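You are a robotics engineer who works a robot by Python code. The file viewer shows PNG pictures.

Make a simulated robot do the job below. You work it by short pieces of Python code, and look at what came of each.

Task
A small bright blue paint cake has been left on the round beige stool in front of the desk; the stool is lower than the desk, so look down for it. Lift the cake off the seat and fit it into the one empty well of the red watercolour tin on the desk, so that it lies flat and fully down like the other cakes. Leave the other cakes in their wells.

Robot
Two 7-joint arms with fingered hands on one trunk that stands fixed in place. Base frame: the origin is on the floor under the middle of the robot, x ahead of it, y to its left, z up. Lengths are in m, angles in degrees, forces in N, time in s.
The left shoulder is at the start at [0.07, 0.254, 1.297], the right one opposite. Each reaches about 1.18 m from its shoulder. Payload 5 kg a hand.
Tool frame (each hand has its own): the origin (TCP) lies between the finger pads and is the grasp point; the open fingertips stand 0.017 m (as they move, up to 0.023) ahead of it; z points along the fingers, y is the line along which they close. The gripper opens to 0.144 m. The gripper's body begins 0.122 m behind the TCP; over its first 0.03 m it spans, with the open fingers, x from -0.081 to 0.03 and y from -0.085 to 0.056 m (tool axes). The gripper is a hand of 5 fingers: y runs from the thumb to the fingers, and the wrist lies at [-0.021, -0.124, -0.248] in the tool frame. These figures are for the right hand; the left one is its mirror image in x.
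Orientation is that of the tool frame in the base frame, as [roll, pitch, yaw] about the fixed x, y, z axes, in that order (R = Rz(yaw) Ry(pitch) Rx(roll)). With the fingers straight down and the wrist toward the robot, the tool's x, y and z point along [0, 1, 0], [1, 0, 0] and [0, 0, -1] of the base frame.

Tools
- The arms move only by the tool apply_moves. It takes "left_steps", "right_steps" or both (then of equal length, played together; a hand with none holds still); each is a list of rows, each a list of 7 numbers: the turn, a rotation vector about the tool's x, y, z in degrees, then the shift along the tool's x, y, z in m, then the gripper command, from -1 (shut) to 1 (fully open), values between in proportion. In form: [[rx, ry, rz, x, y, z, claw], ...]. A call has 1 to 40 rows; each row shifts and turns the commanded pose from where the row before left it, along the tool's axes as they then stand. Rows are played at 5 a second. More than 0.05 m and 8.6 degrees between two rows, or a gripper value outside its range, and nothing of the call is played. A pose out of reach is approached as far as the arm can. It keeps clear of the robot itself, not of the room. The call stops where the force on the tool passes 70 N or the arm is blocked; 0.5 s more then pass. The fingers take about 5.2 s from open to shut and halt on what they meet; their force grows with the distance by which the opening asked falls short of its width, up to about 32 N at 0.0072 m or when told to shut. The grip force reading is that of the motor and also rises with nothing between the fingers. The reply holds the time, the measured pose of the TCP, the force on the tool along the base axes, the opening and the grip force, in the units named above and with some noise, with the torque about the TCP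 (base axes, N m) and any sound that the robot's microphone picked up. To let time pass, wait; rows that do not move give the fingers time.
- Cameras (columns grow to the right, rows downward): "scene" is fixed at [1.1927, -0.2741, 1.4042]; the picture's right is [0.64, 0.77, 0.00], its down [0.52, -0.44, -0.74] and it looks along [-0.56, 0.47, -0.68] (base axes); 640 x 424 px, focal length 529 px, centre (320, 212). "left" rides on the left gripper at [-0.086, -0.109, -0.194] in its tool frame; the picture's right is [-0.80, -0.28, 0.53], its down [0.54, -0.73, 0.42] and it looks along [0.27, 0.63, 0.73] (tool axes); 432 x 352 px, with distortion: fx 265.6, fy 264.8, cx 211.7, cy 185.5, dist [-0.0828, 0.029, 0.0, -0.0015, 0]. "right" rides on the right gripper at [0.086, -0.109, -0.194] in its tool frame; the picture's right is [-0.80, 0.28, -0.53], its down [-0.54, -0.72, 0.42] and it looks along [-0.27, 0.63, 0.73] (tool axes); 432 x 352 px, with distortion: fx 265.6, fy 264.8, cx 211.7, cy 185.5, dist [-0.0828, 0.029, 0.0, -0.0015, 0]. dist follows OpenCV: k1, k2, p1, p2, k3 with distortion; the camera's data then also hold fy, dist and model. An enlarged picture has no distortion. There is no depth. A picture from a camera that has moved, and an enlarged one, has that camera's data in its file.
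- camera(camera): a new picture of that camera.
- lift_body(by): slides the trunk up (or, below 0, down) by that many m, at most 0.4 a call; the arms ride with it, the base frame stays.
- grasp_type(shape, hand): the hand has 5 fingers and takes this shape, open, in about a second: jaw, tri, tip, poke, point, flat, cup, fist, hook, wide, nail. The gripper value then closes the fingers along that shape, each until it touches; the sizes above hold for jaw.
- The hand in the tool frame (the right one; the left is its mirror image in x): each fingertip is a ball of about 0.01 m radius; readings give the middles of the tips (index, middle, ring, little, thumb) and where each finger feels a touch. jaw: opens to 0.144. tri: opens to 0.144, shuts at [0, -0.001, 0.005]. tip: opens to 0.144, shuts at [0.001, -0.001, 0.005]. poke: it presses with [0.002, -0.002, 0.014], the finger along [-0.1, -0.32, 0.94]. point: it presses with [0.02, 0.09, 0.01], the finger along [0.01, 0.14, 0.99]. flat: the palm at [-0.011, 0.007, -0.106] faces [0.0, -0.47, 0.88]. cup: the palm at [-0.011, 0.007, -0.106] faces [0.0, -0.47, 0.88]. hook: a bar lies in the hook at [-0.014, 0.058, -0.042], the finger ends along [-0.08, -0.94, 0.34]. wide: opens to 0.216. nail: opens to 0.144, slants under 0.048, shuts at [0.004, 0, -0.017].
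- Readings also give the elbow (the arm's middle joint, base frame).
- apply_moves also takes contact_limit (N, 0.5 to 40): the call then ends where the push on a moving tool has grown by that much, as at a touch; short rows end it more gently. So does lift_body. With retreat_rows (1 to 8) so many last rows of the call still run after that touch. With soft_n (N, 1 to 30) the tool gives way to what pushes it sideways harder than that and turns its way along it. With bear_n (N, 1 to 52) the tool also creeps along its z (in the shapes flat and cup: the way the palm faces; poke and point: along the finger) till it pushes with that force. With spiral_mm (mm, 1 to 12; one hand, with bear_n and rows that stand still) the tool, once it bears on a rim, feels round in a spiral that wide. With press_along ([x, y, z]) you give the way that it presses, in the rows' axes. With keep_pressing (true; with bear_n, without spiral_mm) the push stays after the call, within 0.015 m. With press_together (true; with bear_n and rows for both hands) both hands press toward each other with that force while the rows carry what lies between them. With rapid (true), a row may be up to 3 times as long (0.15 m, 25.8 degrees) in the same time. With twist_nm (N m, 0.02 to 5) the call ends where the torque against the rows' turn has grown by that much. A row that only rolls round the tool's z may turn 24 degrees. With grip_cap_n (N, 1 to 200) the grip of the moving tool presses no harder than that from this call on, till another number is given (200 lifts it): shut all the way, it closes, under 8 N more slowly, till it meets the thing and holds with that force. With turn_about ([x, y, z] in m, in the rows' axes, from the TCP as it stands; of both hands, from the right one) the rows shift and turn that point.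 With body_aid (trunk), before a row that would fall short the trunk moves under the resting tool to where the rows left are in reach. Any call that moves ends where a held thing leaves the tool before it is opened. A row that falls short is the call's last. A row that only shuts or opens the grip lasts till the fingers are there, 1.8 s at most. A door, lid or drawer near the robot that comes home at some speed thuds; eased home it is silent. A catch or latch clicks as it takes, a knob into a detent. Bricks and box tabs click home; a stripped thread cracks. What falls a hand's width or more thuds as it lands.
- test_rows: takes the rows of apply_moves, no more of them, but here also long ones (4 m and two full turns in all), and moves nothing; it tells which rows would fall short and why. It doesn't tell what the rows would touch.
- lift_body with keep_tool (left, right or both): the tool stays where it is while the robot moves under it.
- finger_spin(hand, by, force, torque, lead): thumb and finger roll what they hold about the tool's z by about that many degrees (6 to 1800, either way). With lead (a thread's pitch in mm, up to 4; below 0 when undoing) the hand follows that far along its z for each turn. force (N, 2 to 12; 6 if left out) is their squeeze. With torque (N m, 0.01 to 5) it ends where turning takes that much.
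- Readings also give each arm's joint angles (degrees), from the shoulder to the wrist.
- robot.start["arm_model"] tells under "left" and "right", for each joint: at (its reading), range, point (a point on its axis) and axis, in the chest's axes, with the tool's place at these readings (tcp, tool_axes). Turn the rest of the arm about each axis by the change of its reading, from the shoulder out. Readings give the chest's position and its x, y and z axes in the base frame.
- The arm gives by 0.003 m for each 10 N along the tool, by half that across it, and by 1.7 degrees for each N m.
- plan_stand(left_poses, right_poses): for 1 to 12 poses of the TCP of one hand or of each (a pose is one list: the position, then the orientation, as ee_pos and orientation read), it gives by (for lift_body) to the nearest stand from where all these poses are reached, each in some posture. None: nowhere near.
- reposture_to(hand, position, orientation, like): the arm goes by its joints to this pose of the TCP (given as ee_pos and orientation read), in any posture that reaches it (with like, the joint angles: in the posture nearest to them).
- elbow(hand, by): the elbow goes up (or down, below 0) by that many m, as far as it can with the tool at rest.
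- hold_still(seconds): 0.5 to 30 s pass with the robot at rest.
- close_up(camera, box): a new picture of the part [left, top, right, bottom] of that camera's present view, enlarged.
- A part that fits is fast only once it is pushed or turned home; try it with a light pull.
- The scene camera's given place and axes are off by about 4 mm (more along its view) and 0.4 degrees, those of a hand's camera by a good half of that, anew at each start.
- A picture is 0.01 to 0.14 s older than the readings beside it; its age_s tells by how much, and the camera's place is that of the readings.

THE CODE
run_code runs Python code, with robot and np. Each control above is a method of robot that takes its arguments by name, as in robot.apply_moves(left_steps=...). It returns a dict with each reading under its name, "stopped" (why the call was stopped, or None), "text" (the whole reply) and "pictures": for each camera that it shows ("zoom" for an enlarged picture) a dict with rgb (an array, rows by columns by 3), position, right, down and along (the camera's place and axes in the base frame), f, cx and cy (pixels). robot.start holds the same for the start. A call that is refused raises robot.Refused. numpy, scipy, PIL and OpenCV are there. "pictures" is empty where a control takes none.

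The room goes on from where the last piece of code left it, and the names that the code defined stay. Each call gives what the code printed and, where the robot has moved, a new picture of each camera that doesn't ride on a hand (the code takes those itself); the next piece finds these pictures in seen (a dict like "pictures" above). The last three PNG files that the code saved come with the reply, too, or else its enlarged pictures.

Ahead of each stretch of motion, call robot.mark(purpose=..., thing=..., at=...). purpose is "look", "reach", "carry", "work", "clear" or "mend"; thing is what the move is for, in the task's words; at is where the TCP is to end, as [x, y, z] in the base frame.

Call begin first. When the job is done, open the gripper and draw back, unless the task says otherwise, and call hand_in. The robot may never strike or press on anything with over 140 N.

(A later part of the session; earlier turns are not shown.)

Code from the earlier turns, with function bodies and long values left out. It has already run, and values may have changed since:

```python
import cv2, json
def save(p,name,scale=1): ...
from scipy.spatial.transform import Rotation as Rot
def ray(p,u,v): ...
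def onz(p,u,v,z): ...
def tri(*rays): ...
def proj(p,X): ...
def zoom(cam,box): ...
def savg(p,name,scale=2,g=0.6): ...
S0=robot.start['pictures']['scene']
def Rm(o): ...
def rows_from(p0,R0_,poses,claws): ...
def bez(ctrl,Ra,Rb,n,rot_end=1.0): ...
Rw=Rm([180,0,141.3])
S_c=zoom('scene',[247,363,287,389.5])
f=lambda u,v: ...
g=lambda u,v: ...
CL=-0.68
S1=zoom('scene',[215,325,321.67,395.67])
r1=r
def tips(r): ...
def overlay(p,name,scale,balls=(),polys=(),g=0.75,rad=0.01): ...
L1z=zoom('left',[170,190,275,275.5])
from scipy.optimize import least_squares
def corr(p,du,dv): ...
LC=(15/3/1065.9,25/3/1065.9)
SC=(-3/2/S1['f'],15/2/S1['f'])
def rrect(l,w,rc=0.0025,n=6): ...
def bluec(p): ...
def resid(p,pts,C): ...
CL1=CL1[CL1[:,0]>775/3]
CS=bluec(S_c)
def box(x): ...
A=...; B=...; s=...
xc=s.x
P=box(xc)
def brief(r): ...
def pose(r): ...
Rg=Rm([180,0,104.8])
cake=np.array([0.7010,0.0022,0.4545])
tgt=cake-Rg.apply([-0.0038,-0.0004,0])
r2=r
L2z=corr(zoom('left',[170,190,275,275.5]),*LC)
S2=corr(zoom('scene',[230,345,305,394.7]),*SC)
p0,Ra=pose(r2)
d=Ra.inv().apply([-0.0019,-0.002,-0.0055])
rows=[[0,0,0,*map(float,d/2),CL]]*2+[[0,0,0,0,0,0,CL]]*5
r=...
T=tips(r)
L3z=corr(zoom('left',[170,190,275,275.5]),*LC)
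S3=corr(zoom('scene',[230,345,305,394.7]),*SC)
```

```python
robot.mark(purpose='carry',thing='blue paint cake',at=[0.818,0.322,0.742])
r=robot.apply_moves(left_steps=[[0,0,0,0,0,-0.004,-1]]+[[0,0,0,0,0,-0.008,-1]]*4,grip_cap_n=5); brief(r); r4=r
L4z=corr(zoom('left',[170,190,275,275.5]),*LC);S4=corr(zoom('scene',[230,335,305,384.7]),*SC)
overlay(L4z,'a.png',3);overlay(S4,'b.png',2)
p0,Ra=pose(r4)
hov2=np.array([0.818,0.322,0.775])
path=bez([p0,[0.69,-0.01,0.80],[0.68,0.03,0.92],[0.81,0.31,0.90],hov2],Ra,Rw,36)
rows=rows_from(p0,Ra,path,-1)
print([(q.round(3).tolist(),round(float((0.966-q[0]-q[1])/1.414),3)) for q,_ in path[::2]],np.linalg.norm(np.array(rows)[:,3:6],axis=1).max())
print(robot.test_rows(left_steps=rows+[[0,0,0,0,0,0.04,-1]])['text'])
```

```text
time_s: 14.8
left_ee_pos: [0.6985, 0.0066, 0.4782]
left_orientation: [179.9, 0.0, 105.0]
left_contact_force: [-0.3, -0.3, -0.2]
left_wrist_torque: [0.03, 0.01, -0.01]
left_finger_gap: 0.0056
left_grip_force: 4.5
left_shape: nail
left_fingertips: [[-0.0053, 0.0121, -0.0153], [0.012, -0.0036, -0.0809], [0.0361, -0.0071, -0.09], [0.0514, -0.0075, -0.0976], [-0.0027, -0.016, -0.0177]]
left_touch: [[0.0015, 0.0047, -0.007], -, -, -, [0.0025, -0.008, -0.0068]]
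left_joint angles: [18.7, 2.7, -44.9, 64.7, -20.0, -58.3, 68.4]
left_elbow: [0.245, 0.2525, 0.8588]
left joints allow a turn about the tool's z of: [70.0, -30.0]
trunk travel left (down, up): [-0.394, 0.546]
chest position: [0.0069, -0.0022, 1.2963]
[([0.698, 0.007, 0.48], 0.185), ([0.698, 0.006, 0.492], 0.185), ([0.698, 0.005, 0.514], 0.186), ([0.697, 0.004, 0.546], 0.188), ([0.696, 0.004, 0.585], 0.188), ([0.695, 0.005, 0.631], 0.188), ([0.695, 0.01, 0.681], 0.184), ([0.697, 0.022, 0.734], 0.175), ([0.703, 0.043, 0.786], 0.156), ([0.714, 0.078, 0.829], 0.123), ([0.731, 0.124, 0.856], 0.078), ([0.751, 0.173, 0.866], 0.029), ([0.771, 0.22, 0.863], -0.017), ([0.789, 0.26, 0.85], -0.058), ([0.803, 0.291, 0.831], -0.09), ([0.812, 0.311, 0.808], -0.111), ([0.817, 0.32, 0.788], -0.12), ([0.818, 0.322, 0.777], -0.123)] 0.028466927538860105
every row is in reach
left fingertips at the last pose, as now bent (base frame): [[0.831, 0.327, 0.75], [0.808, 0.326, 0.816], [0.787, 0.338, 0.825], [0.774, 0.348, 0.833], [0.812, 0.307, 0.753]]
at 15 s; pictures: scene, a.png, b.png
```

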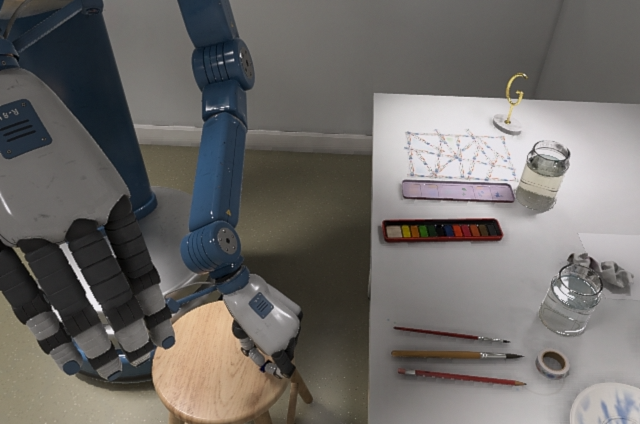

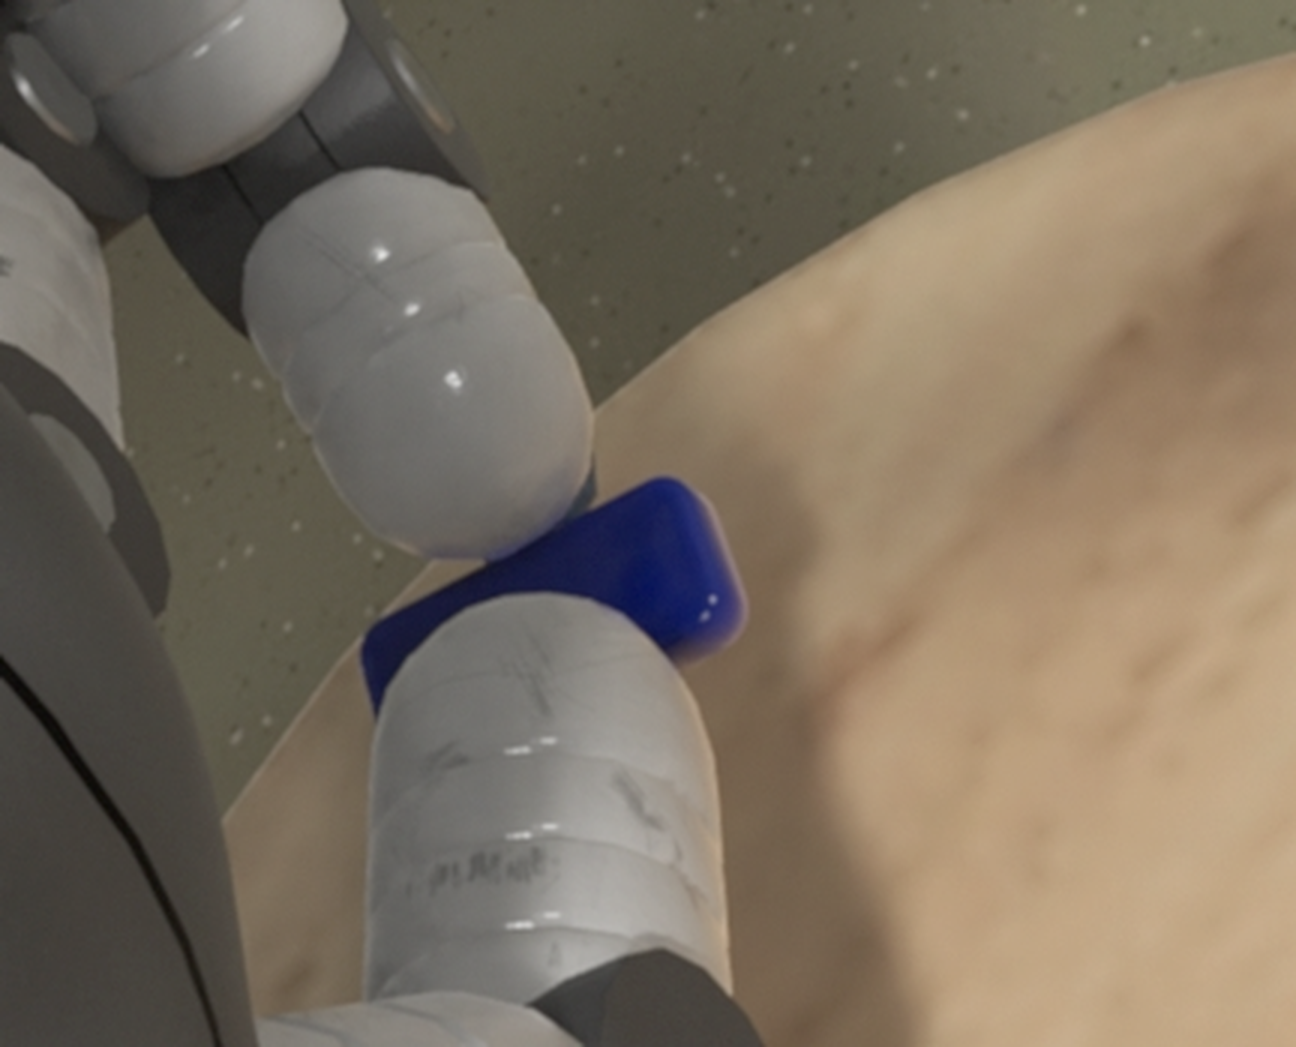

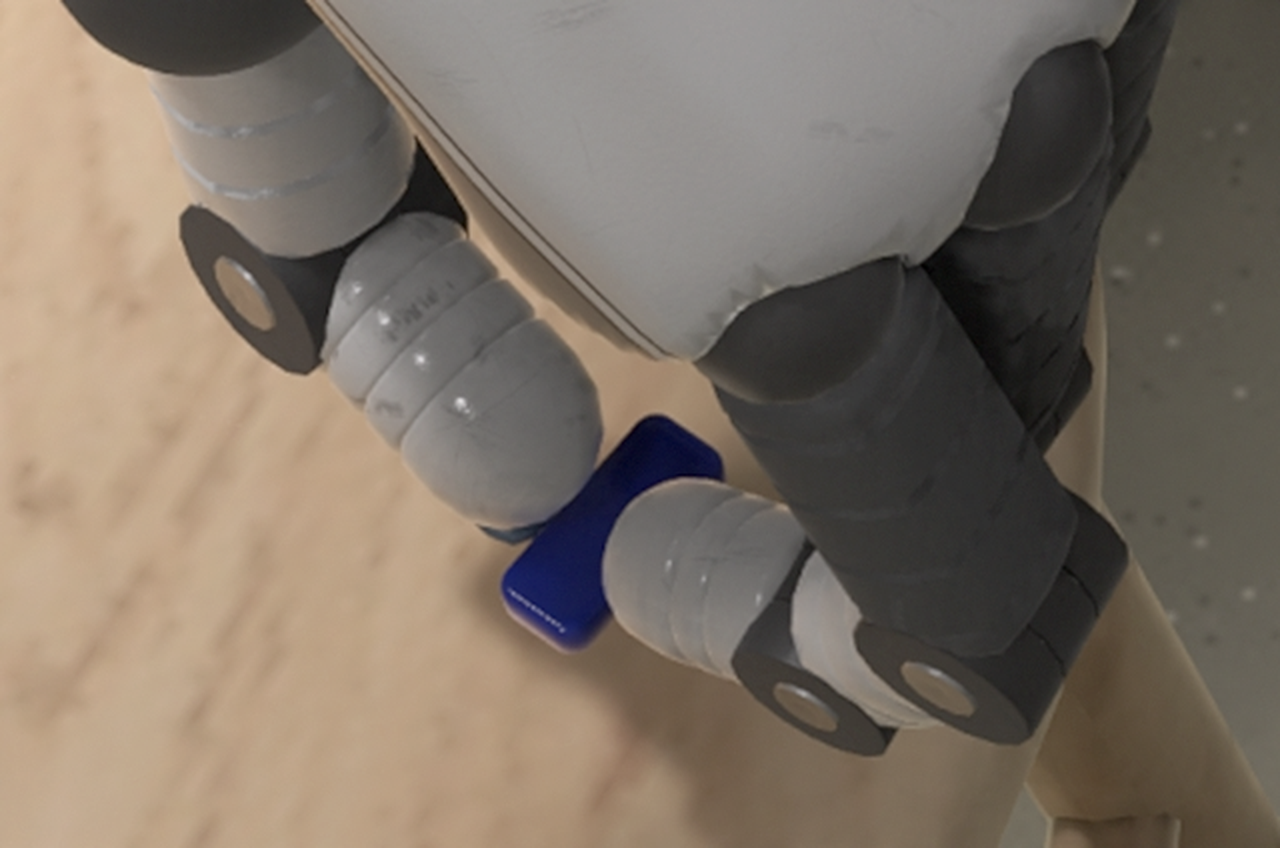

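```python
print('jars',onz(S0,535,197,0.736).round(3),onz(S0,563,317,0.736).round(3))
hov2=np.array([0.8185,0.323,0.768])
path=bez([p0,[0.69,-0.01,0.79],[0.68,0.03,0.90],[0.81,0.31,0.88],hov2],Ra,Rw,36)
r=robot.apply_moves(left_steps=rows_from(p0,Ra,path,-1)); brief(r); r5=r
L5z=corr(zoom('left',[165,185,285,282.8]),*LC);S5=corr(zoom('scene',[405,196,480,245.7]),*SC)
overlay(L5z,'a.png',3,g=0.6);overlay(S5,'b.png',2,g=0.6)
L5=robot.camera(camera='left')['pictures']['left']; save(L5,'c.png',2.5)
```

```text
jars [0.871 0.537 0.736] [1.059 0.325 0.736]
time_s: 23.1
left_ee_pos: [0.8199, 0.3221, 0.7698]
left_orientation: [179.7, 0.1, 141.1]
left_contact_force: [0.2, 0.3, -0.9]
left_wrist_torque: [0.03, -0.01, -0.03]
left_finger_gap: 0.006
left_grip_force: 5.2
left_shape: nail
left_fingertips: [[-0.0049, 0.0121, -0.0164], [0.012, -0.0036, -0.0809], [0.0352, -0.0071, -0.0911], [0.0514, -0.0075, -0.0976], [-0.0044, -0.0159, -0.018]]
left_touch: [[0.0012, 0.0052, -0.0076], -, -, -, [0.0024, -0.0082, -0.0071]]
left_joint angles: [28.2, 13.7, -18.1, 86.4, -13.1, -92.8, 62.0]
left_elbow: [0.3126, 0.3514, 0.9089]
left joints allow a turn about the tool's z of: [180.0, -110.0]
trunk travel left (down, up): [-0.394, 0.546]
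chest position: [0.0083, -0.0003, 1.2975]
at 23 s; pictures: scene, a.png, b.png, c.png
```

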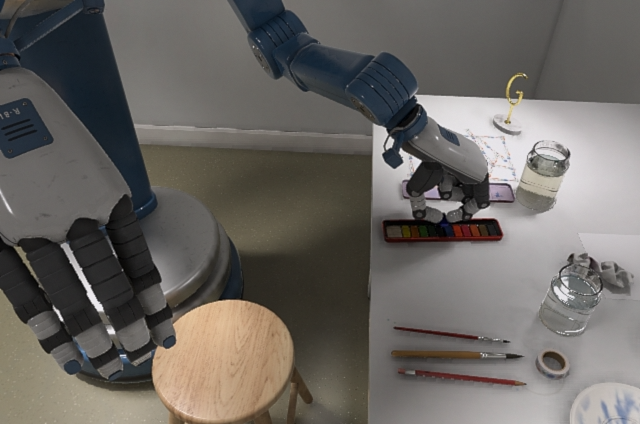

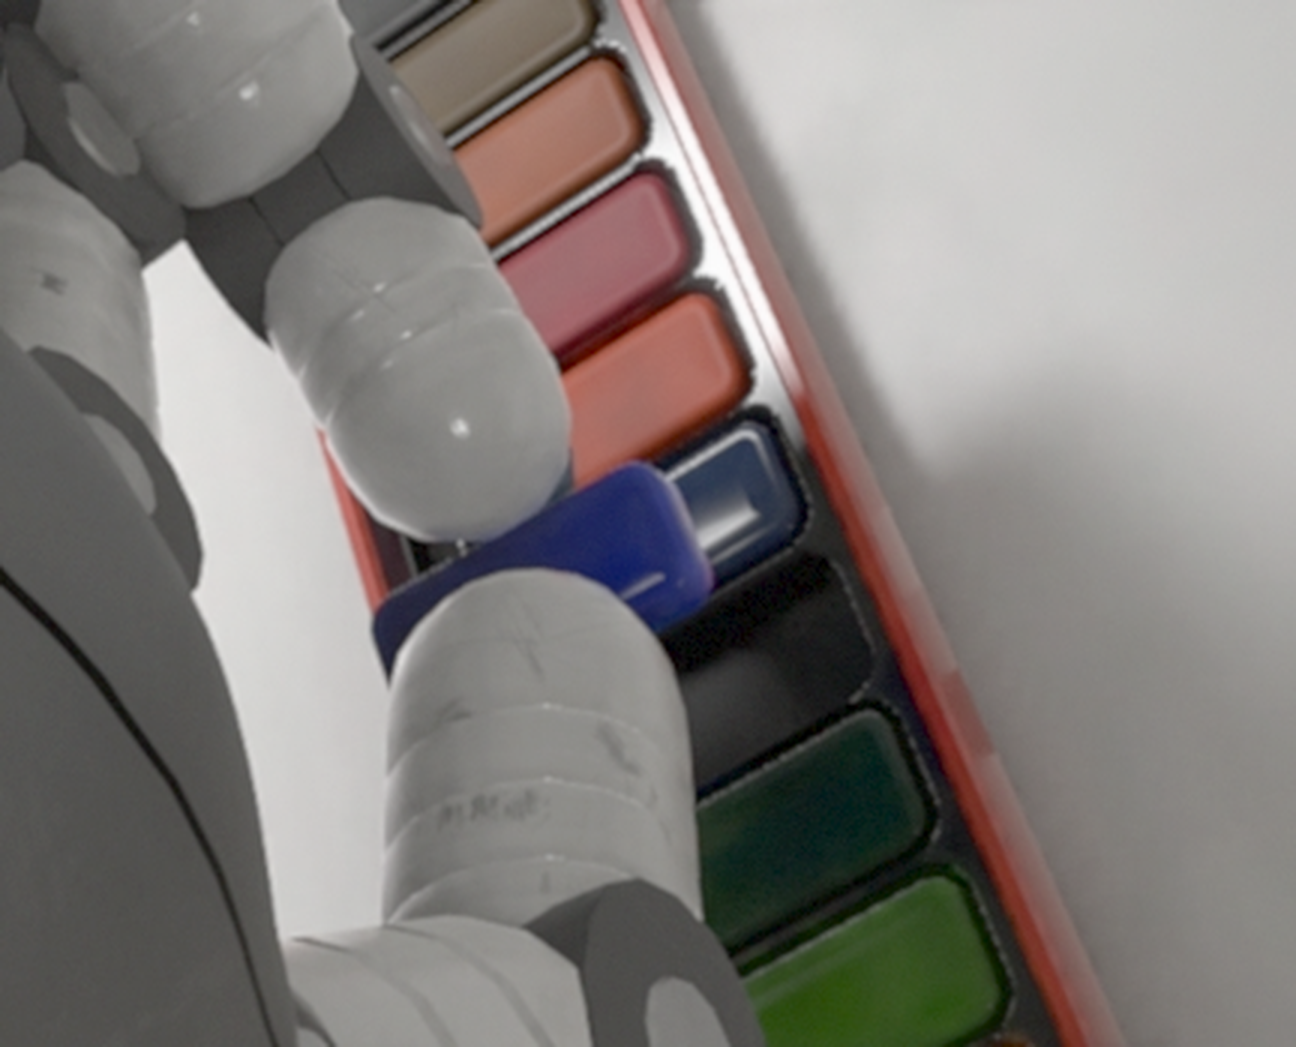

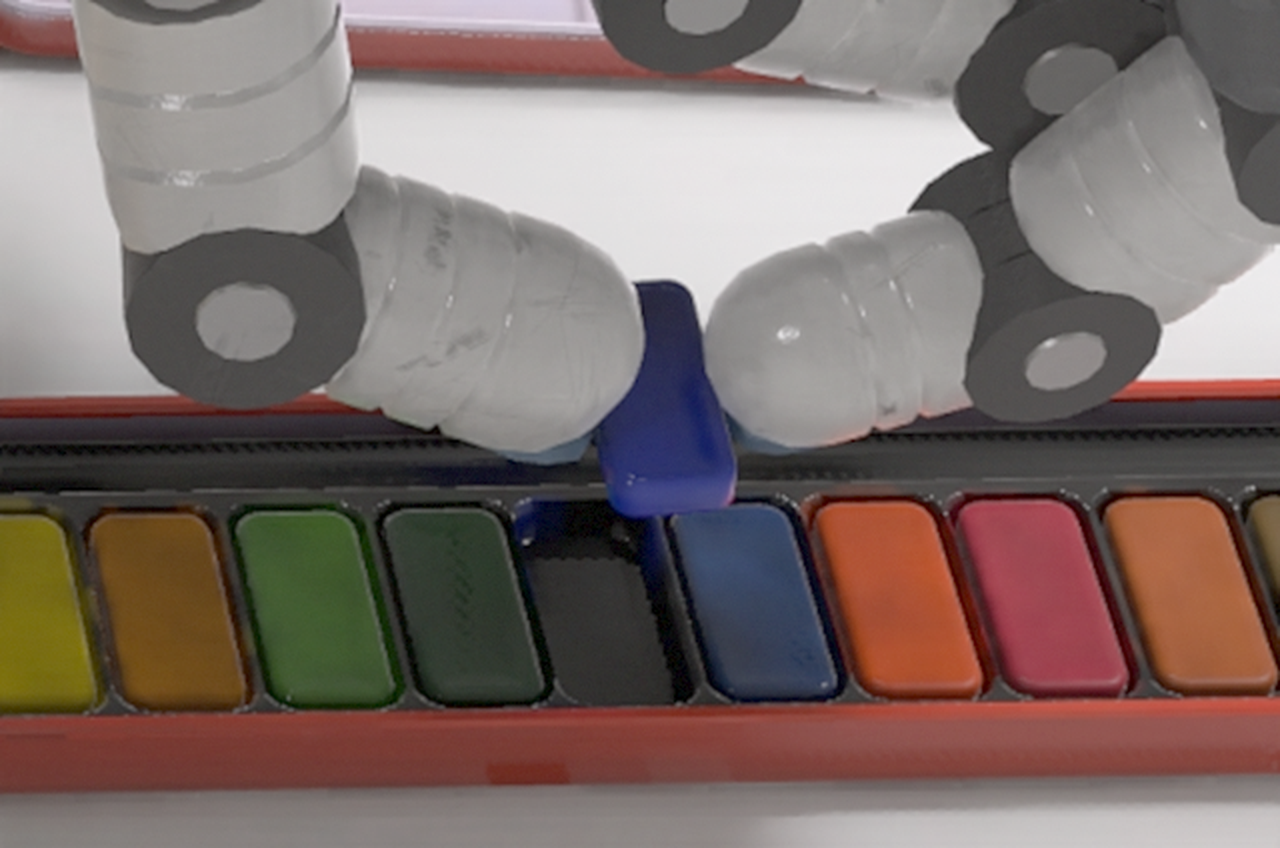

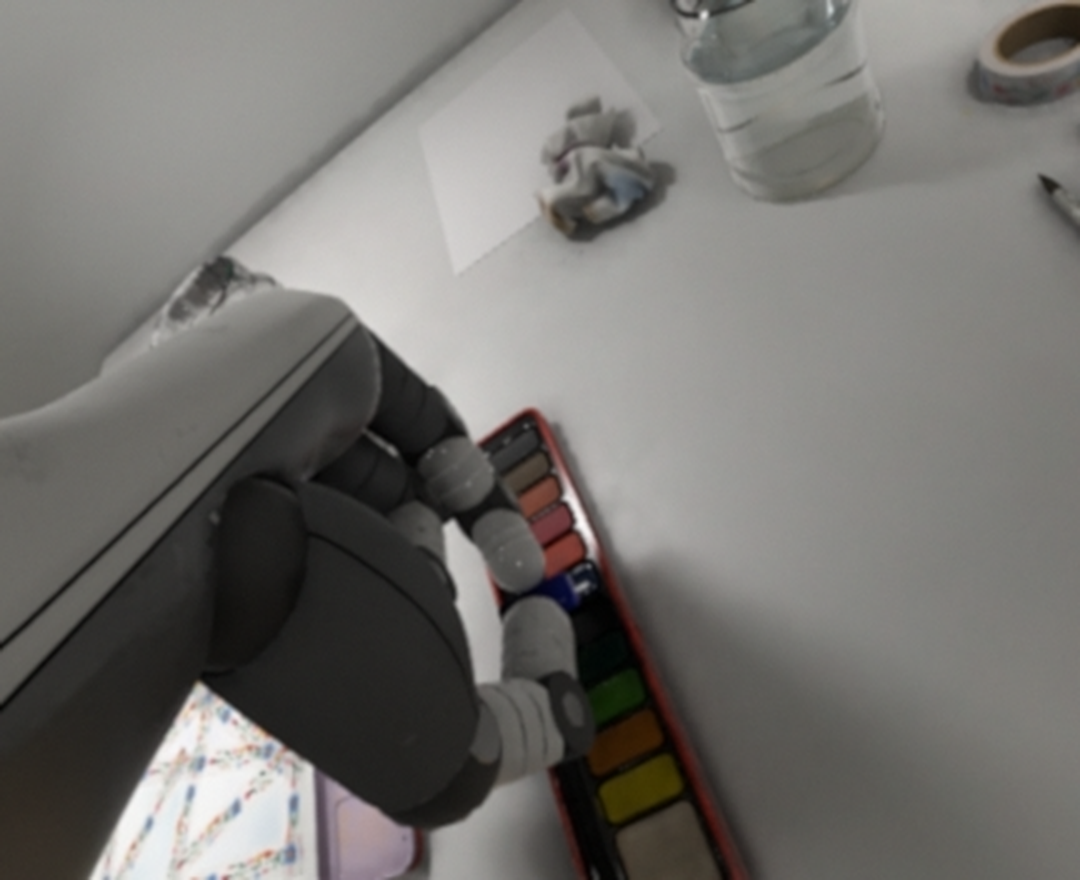

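```python
L5b=corr(zoom('left',[190,215,262,273.7]),*LC);S5b=corr(zoom('scene',[420,208,468,239.8]),*SC)
overlay(L5b,'a.png',3,g=0.55);overlay(S5b,'b.png',2,g=0.55)
print(L5b['f'],L5b['cx'],L5b['cy'],L5b['position'],L5z['position'],S5b['f'])
```

```text
1546.5 138.3544328736279 -160.30927854395347 [0.8185 0.1821 0.9608] [0.8185 0.1821 0.9608] 7049.3
at 23 s; pictures: a.png, b.png
```

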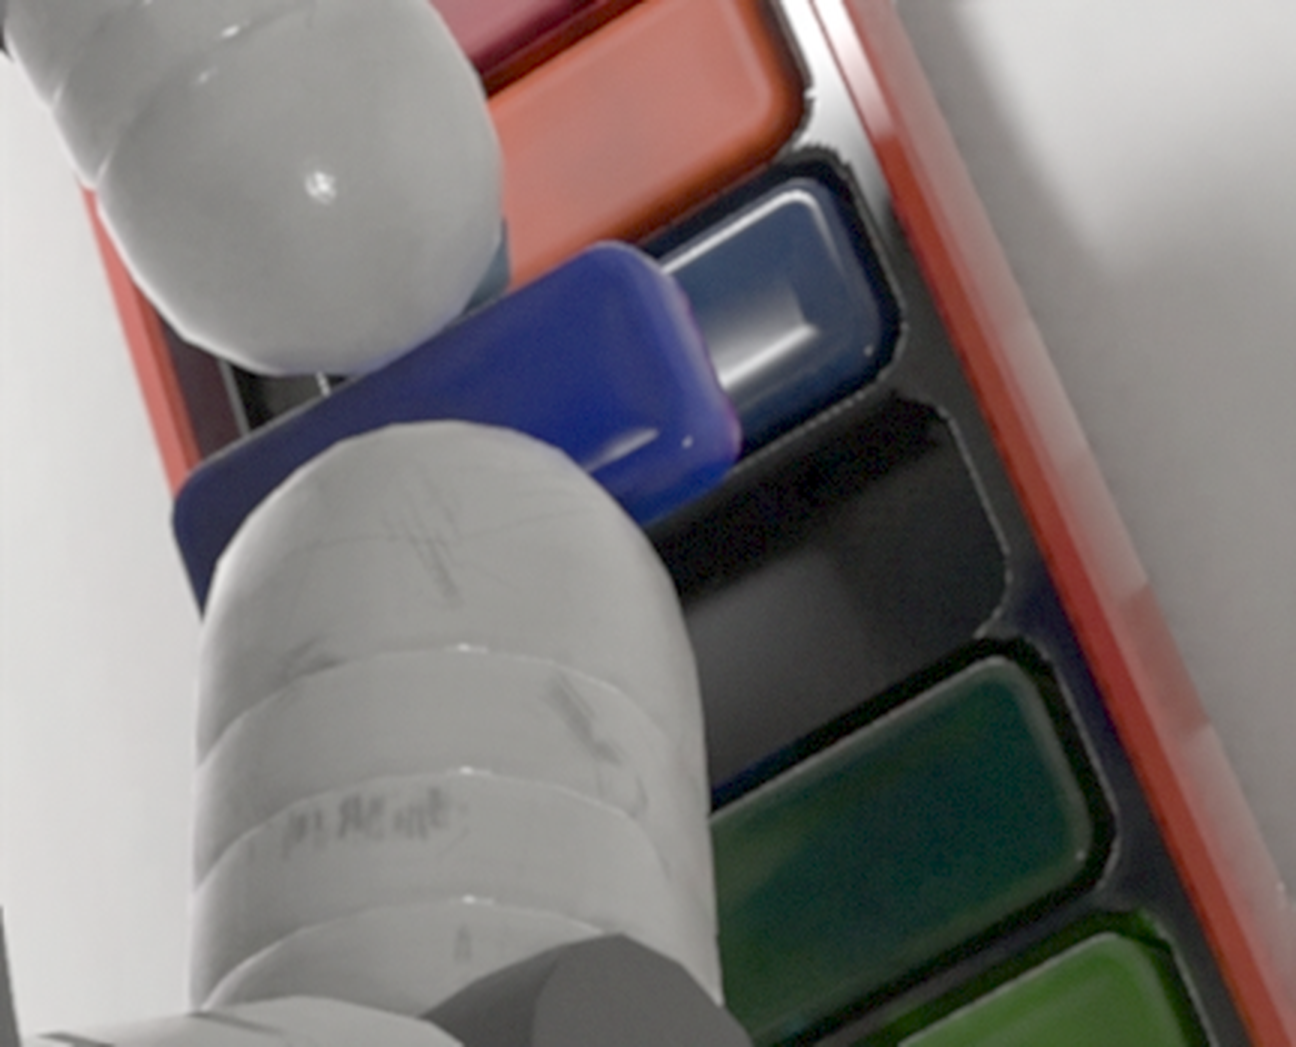

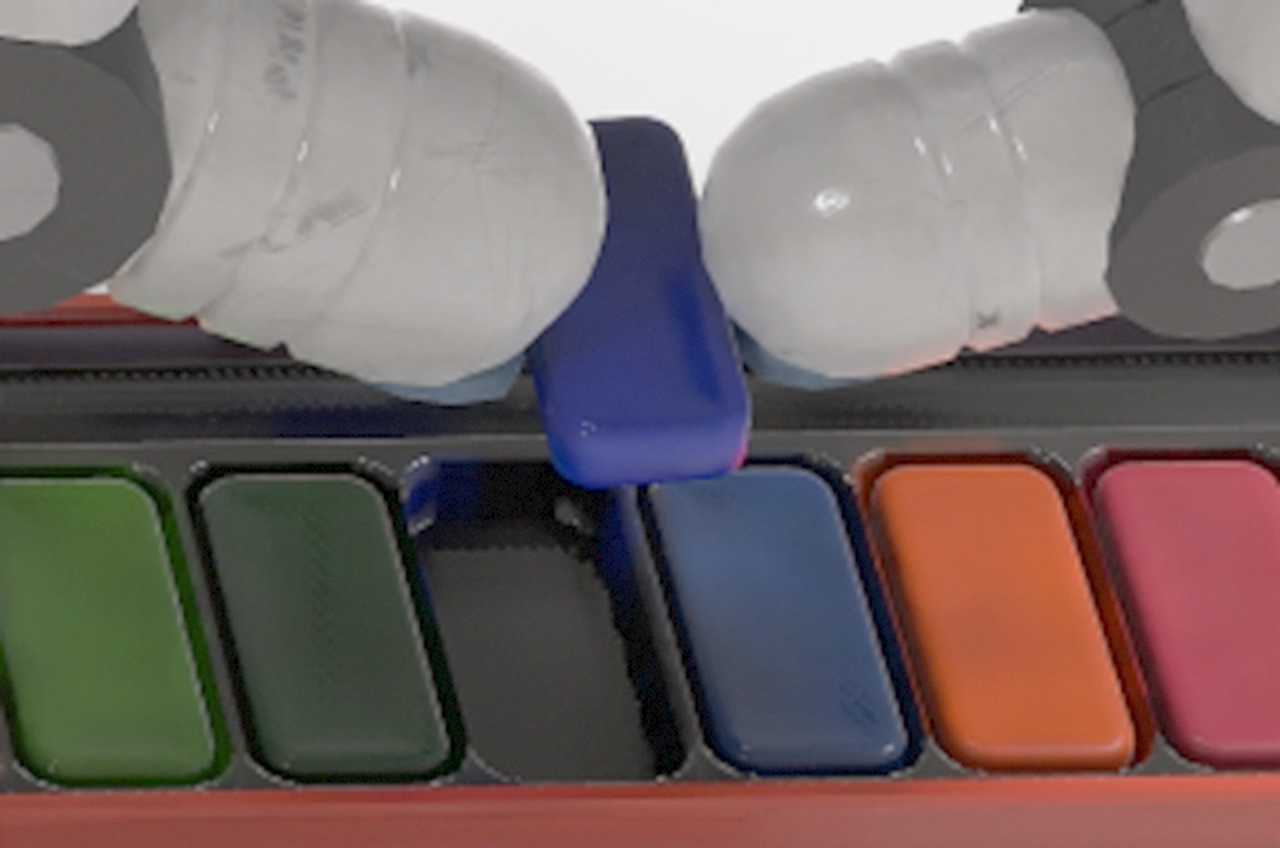

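```python
def cakepts(L,Wd,H,b=0.0009,rc=0.0027):
    out=[]
    for a in np.radians([0,30,60,90]):
        ins=b*(1-np.cos(a));dz=b*(1-np.sin(a))
        ring=rrect(L-2*ins,Wd-2*ins,rc-ins)
        out+= [ring+[0,0,H/2-dz],ring-[0,0,H/2-dz]]
    return np.vstack(out)
def res2(p,pts,C):
    h=cv2.convexHull((proj(p,pts)*10).astype(np.float32));return np.array([cv2.pointPolygonTest(h,(float(u*10),float(v*10)),True)/10 for u,v in C])*np.linalg.norm(pts.mean(0)-p['position'])/p['f']*1000
def fit(fun,x0):
    jac=lambda x:np.array([(fun(x+0.02*e)-fun(x-0.02*e))/0.04 for e in np.eye(len(x))]).T
    s=least_squares(fun,np.array(x0,float),jac=jac); J=s.jac
    sd=np.sqrt(np.diag(np.linalg.pinv(J.T@J)))*max(0.1,np.sqrt(np.mean(s.fun**2)))
    print(s.x.round(2),'rms',np.sqrt(np.mean(s.fun**2)).round(3),'sd',sd.round(2));return s.x
def ck(x,dims): return Rot.from_euler('xyz',[x[3],x[4],x[5]],degrees=True).apply(cakepts(*(np.array(dims)/1000)))+np.array(x[:3])/1000
# dims from stool
Cs=np.array([(715,212),(690,220),(640,276),(560,367),(480,460),(444,503),(438,530),(443,570),(460,593),(510,629),(550,653),(575,657),(600,645),(680,555),(760,460),(835,370),(843,330),(838,292),(820,268),(770,238)])/2
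Cl=np.array([(720,748),(800,700),(880,651),(935,618),(960,614),(985,628),(1005,670),(1027,725),(1020,752),(940,800),(860,845),(785,887)])/3
A,B=corr(L1z,*LC),corr(S_c,*SC)
xs=fit(lambda x:np.r_[res2(A,ck([*x[:3],0,0,x[3]],x[4:]),Cl),res2(B,ck([*x[:3],0,0,x[3]],x[4:]),Cs)],[701,2,452,105,28,12.3,5])
dims=xs[4:]
wS={-1:[(280,459),(350,459),(188,500),(248,752),(300,783),(400,782),(465,735),(452,768)],0:[(500,456),(472,752),(500,775),(688,750),(675,772)],1:[(780,453),(638,500),(700,742),(760,776),(860,774),(920,735)],2:[(960,449),(930,740),(1000,774),(1150,735)],-2:[(60,462),(232,740),(130,787),(18,762)]}
wL={1:[(850,175),(875,230),(897,285),(903,330),(880,385),(800,430),(745,462),(780,158)],0:[(945,420),(975,480),(1003,550),(1005,590),(985,632),(880,400),(700,505)],-1:[(1050,680),(1085,755),(1112,825),(1105,880),(1000,938)],2:[(780,10),(805,70),(806,122)],-2:[(1170,945),(1205,1025)]}
def well(x,k): return Rot.from_euler('z',x[3],degrees=True).apply(rrect(x[4]/1000,x[5]/1000,0.0035)+[0,-k*x[6]/1000,0])+np.array(x[:3])/1000
def fw(x):
    Sx=corr(S5b,x[7]/1000,0)
    return np.concatenate([res2(Sx,well(x,k),np.array(v)/2) for k,v in wS.items()]+[res2(L5b,well(x,k),np.array(v)/3) for k,v in wL.items()])
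xw=fit(fw,[821,320,748,141.3,30.5,14.3,15.2,0])
Sx=corr(S5b,xw[7]/1000,0)
hS=np.array([(600,120),(640,117),(668,124),(684,147),(695,195),(736,340),(749,400),(748,445),(738,470),(715,478),(660,484),(600,488),(570,482),(553,460),(541,415),(530,365)])/2
hL=np.array([(200,608),(186,565),(173,520),(180,488),(200,464),(250,434),(325,394),(470,317),(520,289),(585,249),(612,241),(645,252),(675,280),(700,335),(722,385),(741,435),(733,470),(710,492),(650,526)])/3
xh=fit(lambda x:np.r_[res2(L5b,ck(x,dims),hL),res2(Sx,ck(x,dims),hS)],[822,319,779,0,0,140])
xh2=fit(lambda x:np.r_[res2(L5b,ck(x,x[6:]),hL),res2(Sx,ck(x,x[6:]),hS),(x[6:]-dims)*0.5],[*xh,*dims])
def hull3(p,pts): return pts[cv2.convexHull(proj(p,pts).astype(np.float32),returnPoints=False)[:,0]]
overlay(L5b,'a.png',3,[],[hull3(L5b,ck(xh,dims))]+[well(xw,k) for k in (-1,0,1)],g=0.55);overlay(Sx,'b.png',2,[],[hull3(Sx,ck(xh,dims))]+[well(xw,k) for k in (-1,0,1)],g=0.55)
p5,R5=pose(r5);print('cake in tool',R5.inv().apply(xh[:3]/1000-p5))
```

```text
[701.     2.44 452.05 105.18  28.19  12.23   5.68] rms 0.15 sd [0.04 0.05 0.08 0.24 0.11 0.13 0.28]
[ 8.2097e+02  3.1818e+02  7.4851e+02  1.4090e+02  3.0520e+01  1.4460e+01
  1.5050e+01 -7.4000e-01] rms 0.178 sd [0.07 0.13 0.14 0.11 0.14 0.08 0.03 0.09]
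[820.76 318.65 776.36  -6.82  -2.67 140.51] rms 0.231 sd [0.08 0.18 0.21 2.71 0.66 0.51]
[820.9  318.29 776.8   -3.45  -7.08 142.31  27.53  12.47   4.99] rms 0.182 sd [0.07 0.16 0.2  2.33 1.09 0.59 0.19 0.13 0.27]
cake in tool [-0.00284609 -0.00210646 -0.00657045]
at 23 s; pictures: a.png, b.png
```

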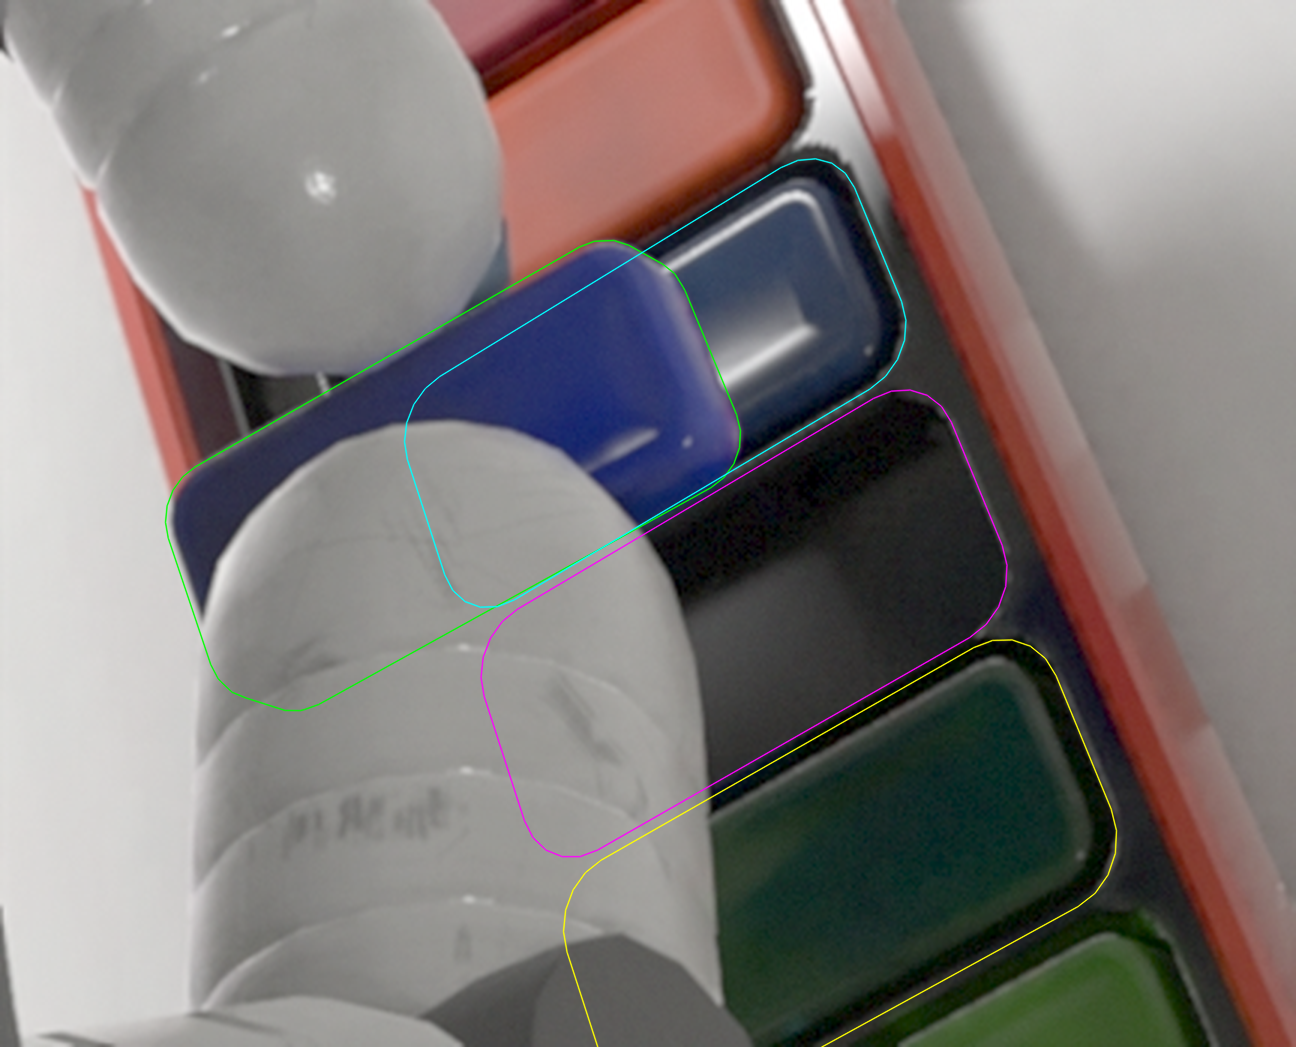

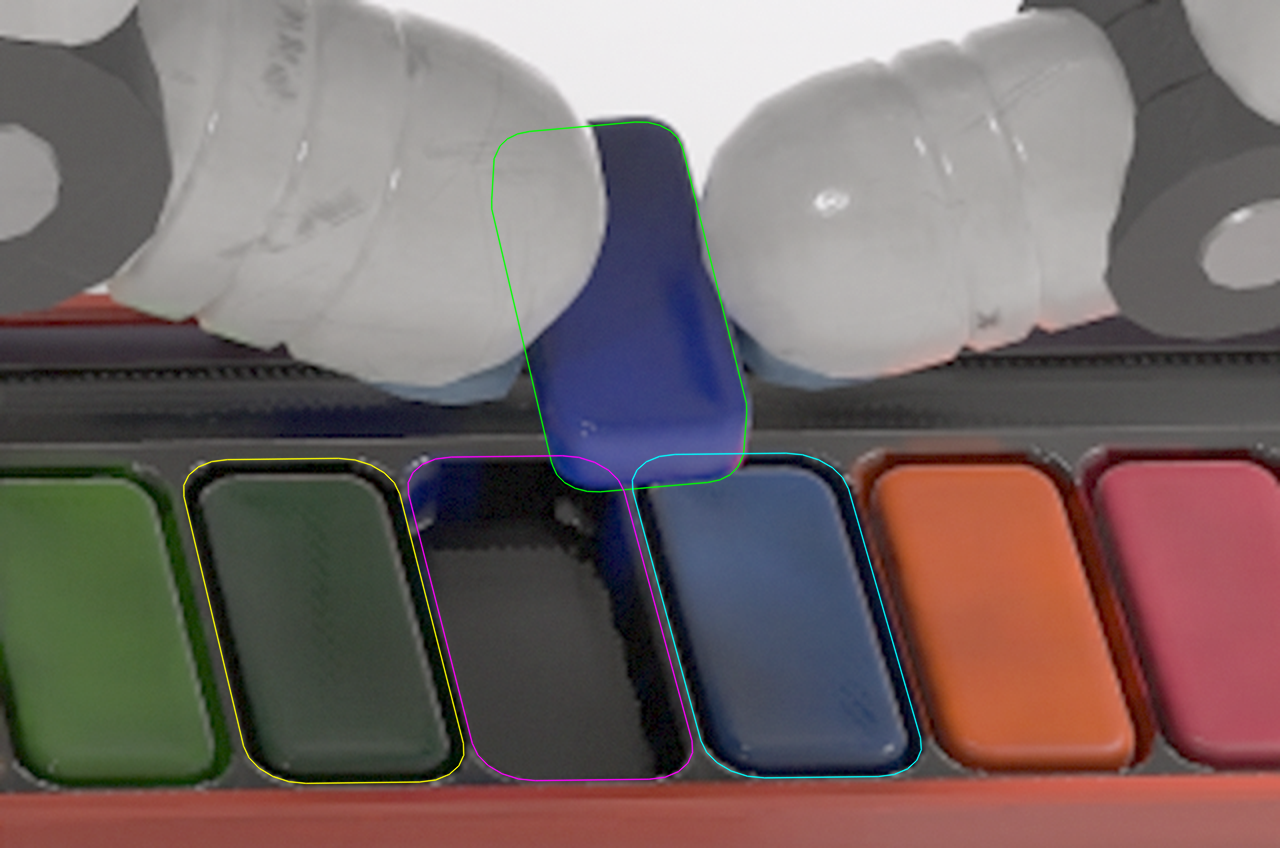

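```python
tg=p5+np.array([0.0001,-0.0003,-0.021])
r=robot.apply_moves(left_steps=rows_from(p5,R5,bez([p5,tg],R5,R5,6),-1),contact_limit=3); brief(r); r6=r
def look(r,xh_tool=None):
    Lb=corr(zoom('left',[190,215,262,273.7]),*LC);Sb=corr(corr(zoom('scene',[418,213,466,244.8]),*SC),xw[7]/1000,0)
    return Lb,Sb
L6,S6=look(r)
p6,R6=pose(r6);print(tg,p6-tg)
xp=xh.copy();xp[:3]=1000*(p6+R6.apply(R5.inv().apply(xh[:3]/1000-p5)));print(xp)
overlay(L6,'a.png',3,[],[hull3(L6,ck(xp,dims))]+[well(xw,k) for k in (-1,0,1)],g=0.55);overlay(S6,'b.png',2,[],[hull3(S6,ck(xp,dims))]+[well(xw,k) for k in (-1,0,1)],g=0.55)
```

```text
time_s: 24.8
left_ee_pos: [0.8205, 0.3209, 0.7451]
left_orientation: [179.7, 0.1, 141.2]
left_contact_force: [0.1, -0.3, 0.4]
left_wrist_torque: [-0.03, -0.02, -0.01]
left_finger_gap: 0.006
left_grip_force: 4.8
left_shape: nail
left_fingertips: [[-0.0049, 0.0121, -0.0164], [0.012, -0.0036, -0.0809], [0.0352, -0.0071, -0.0911], [0.0514, -0.0075, -0.0976], [-0.0044, -0.0159, -0.018]]
left_touch: [[0.0015, 0.0044, -0.0074], -, -, -, [0.0023, -0.0079, -0.0074]]
left_joint angles: [27.5, 13.2, -18.3, 84.3, -13.7, -90.4, 63.0]
left_elbow: [0.3098, 0.3507, 0.9045]
left joints allow a turn about the tool's z of: [170.0, -100.0]
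trunk travel left (down, up): [-0.394, 0.546]
chest position: [0.0084, -0.0003, 1.2975]
[0.82   0.3218 0.7488] [ 0.0005 -0.0009 -0.0037]
[821.36768136 317.45537337 751.66428726  -6.81879514  -2.67228042
 140.51284009]
at 25 s; pictures: scene, a.png, b.png
```

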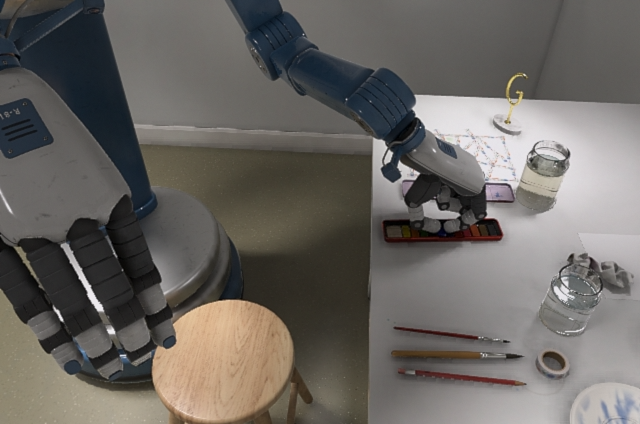

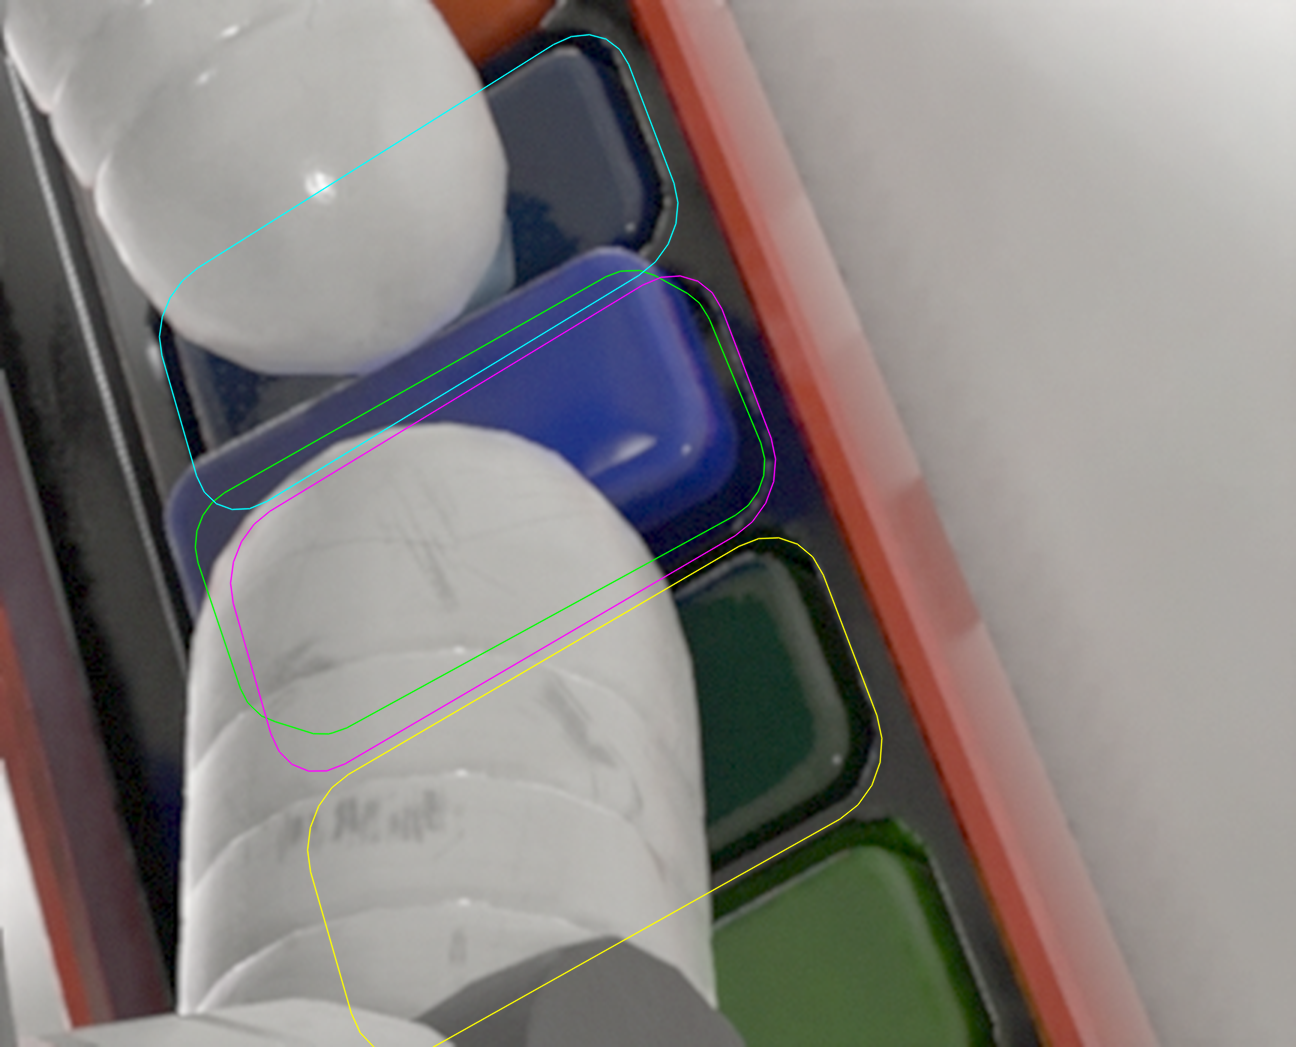

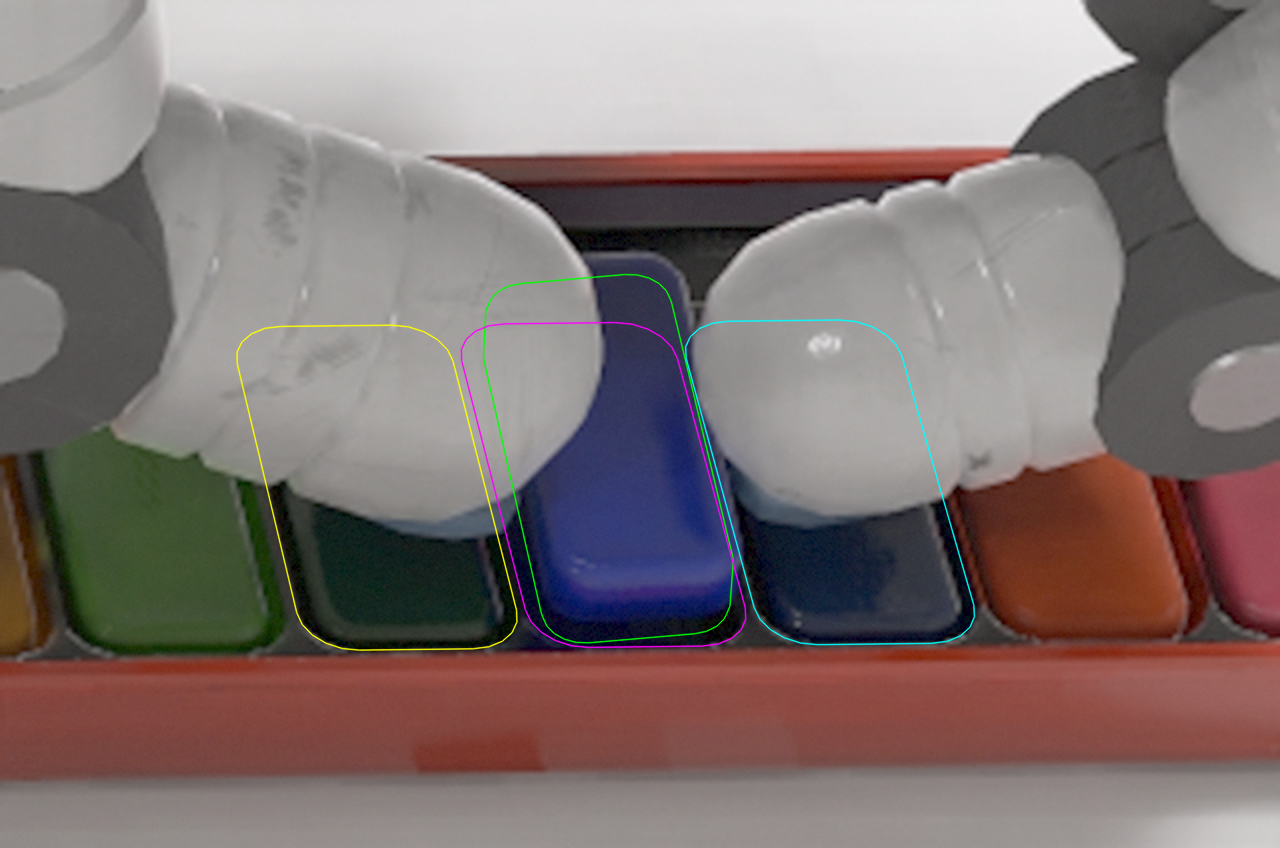

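```python
print('cam move',L6['position']-L5b['position'],'tcp move',p6-p5)
wL6={1:[(622,65),(645,125),(667,190),(655,240)],0:[(712,320),(742,390),(768,465),(745,525)],-1:[(825,585),(852,650),(880,720),(865,795),(800,838)],-2:[(928,850),(962,935),(995,1025)]}
def fw(x):
    Sx=corr(S5b,x[4]/1000,0);y=[*x[:4],*xw[4:7]]
    return np.concatenate([res2(Sx,well(y,k),np.array(v)/2) for k,v in wS.items()]+[res2(L6,well(y,k),np.array(v)/3) for k,v in wL6.items()])
xw6=fit(fw,[*xw[:4],xw[7]])
S6x=corr(S6,(xw6[4]-xw[7])/1000,0)
hS=np.array([(595,253),(635,250),(662,256),(681,278),(690,325),(729,480),(741,540),(738,590),(725,607),(705,613),(650,619),(595,622),(565,616),(547,595),(535,550),(524,500)])/2
hL=np.array([(194,618),(180,570),(166,522),(173,490),(195,464),(250,434),(325,394),(470,317),(520,289),(585,252),(612,245),(645,256),(675,284),(698,338),(720,390),(738,438),(730,473),(708,494),(650,528)])/3
xh6=fit(lambda x:np.r_[res2(L6,ck(x,dims),hL),res2(S6x,ck(x,dims),hS)],xp)
xh6b=fit(lambda x:np.r_[res2(L6,ck(x,x[6:]),hL),res2(S6x,ck(x,x[6:]),hS),(x[6:]-dims)*0.5],[*xh6,*dims])
for x in (xh6,xh6b): print('well - cake in tool mm',R6.inv().apply(xw6[:3]-x[:3]).round(2))
y=[*xw6[:4],*xw[4:7]]
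overlay(L6,'a.png',3,[],[hull3(L6,ck(xh6b,xh6b[6:]))]+[well(y,k) for k in (-1,0,1)],g=0.55);overlay(S6x,'b.png',2,[],[hull3(S6x,ck(xh6b,xh6b[6:]))]+[well(y,k) for k in (-1,0,1)],g=0.55)
```

```text
cam move [ 0.0013 -0.0014 -0.0211] tcp move [ 0.0006 -0.0012 -0.0247]
[820.83 318.59 748.16 141.29  -0.91] rms 0.174 sd [0.08 0.12 0.13 0.12 0.12]
[821.73 317.73 753.94  -5.    -4.11 140.4 ] rms 0.162 sd [0.05 0.12 0.15 1.96 0.48 0.35]
[821.7  317.68 753.95  -5.12  -4.46 140.88  28.01  12.43   5.71] rms 0.141 sd [0.06 0.13 0.16 1.64 0.82 0.42 0.15 0.1  0.22]
well - cake in tool mm [1.25 0.08 5.77]
well - cake in tool mm [1.26 0.14 5.78]
at 25 s; pictures: a.png, b.png
```

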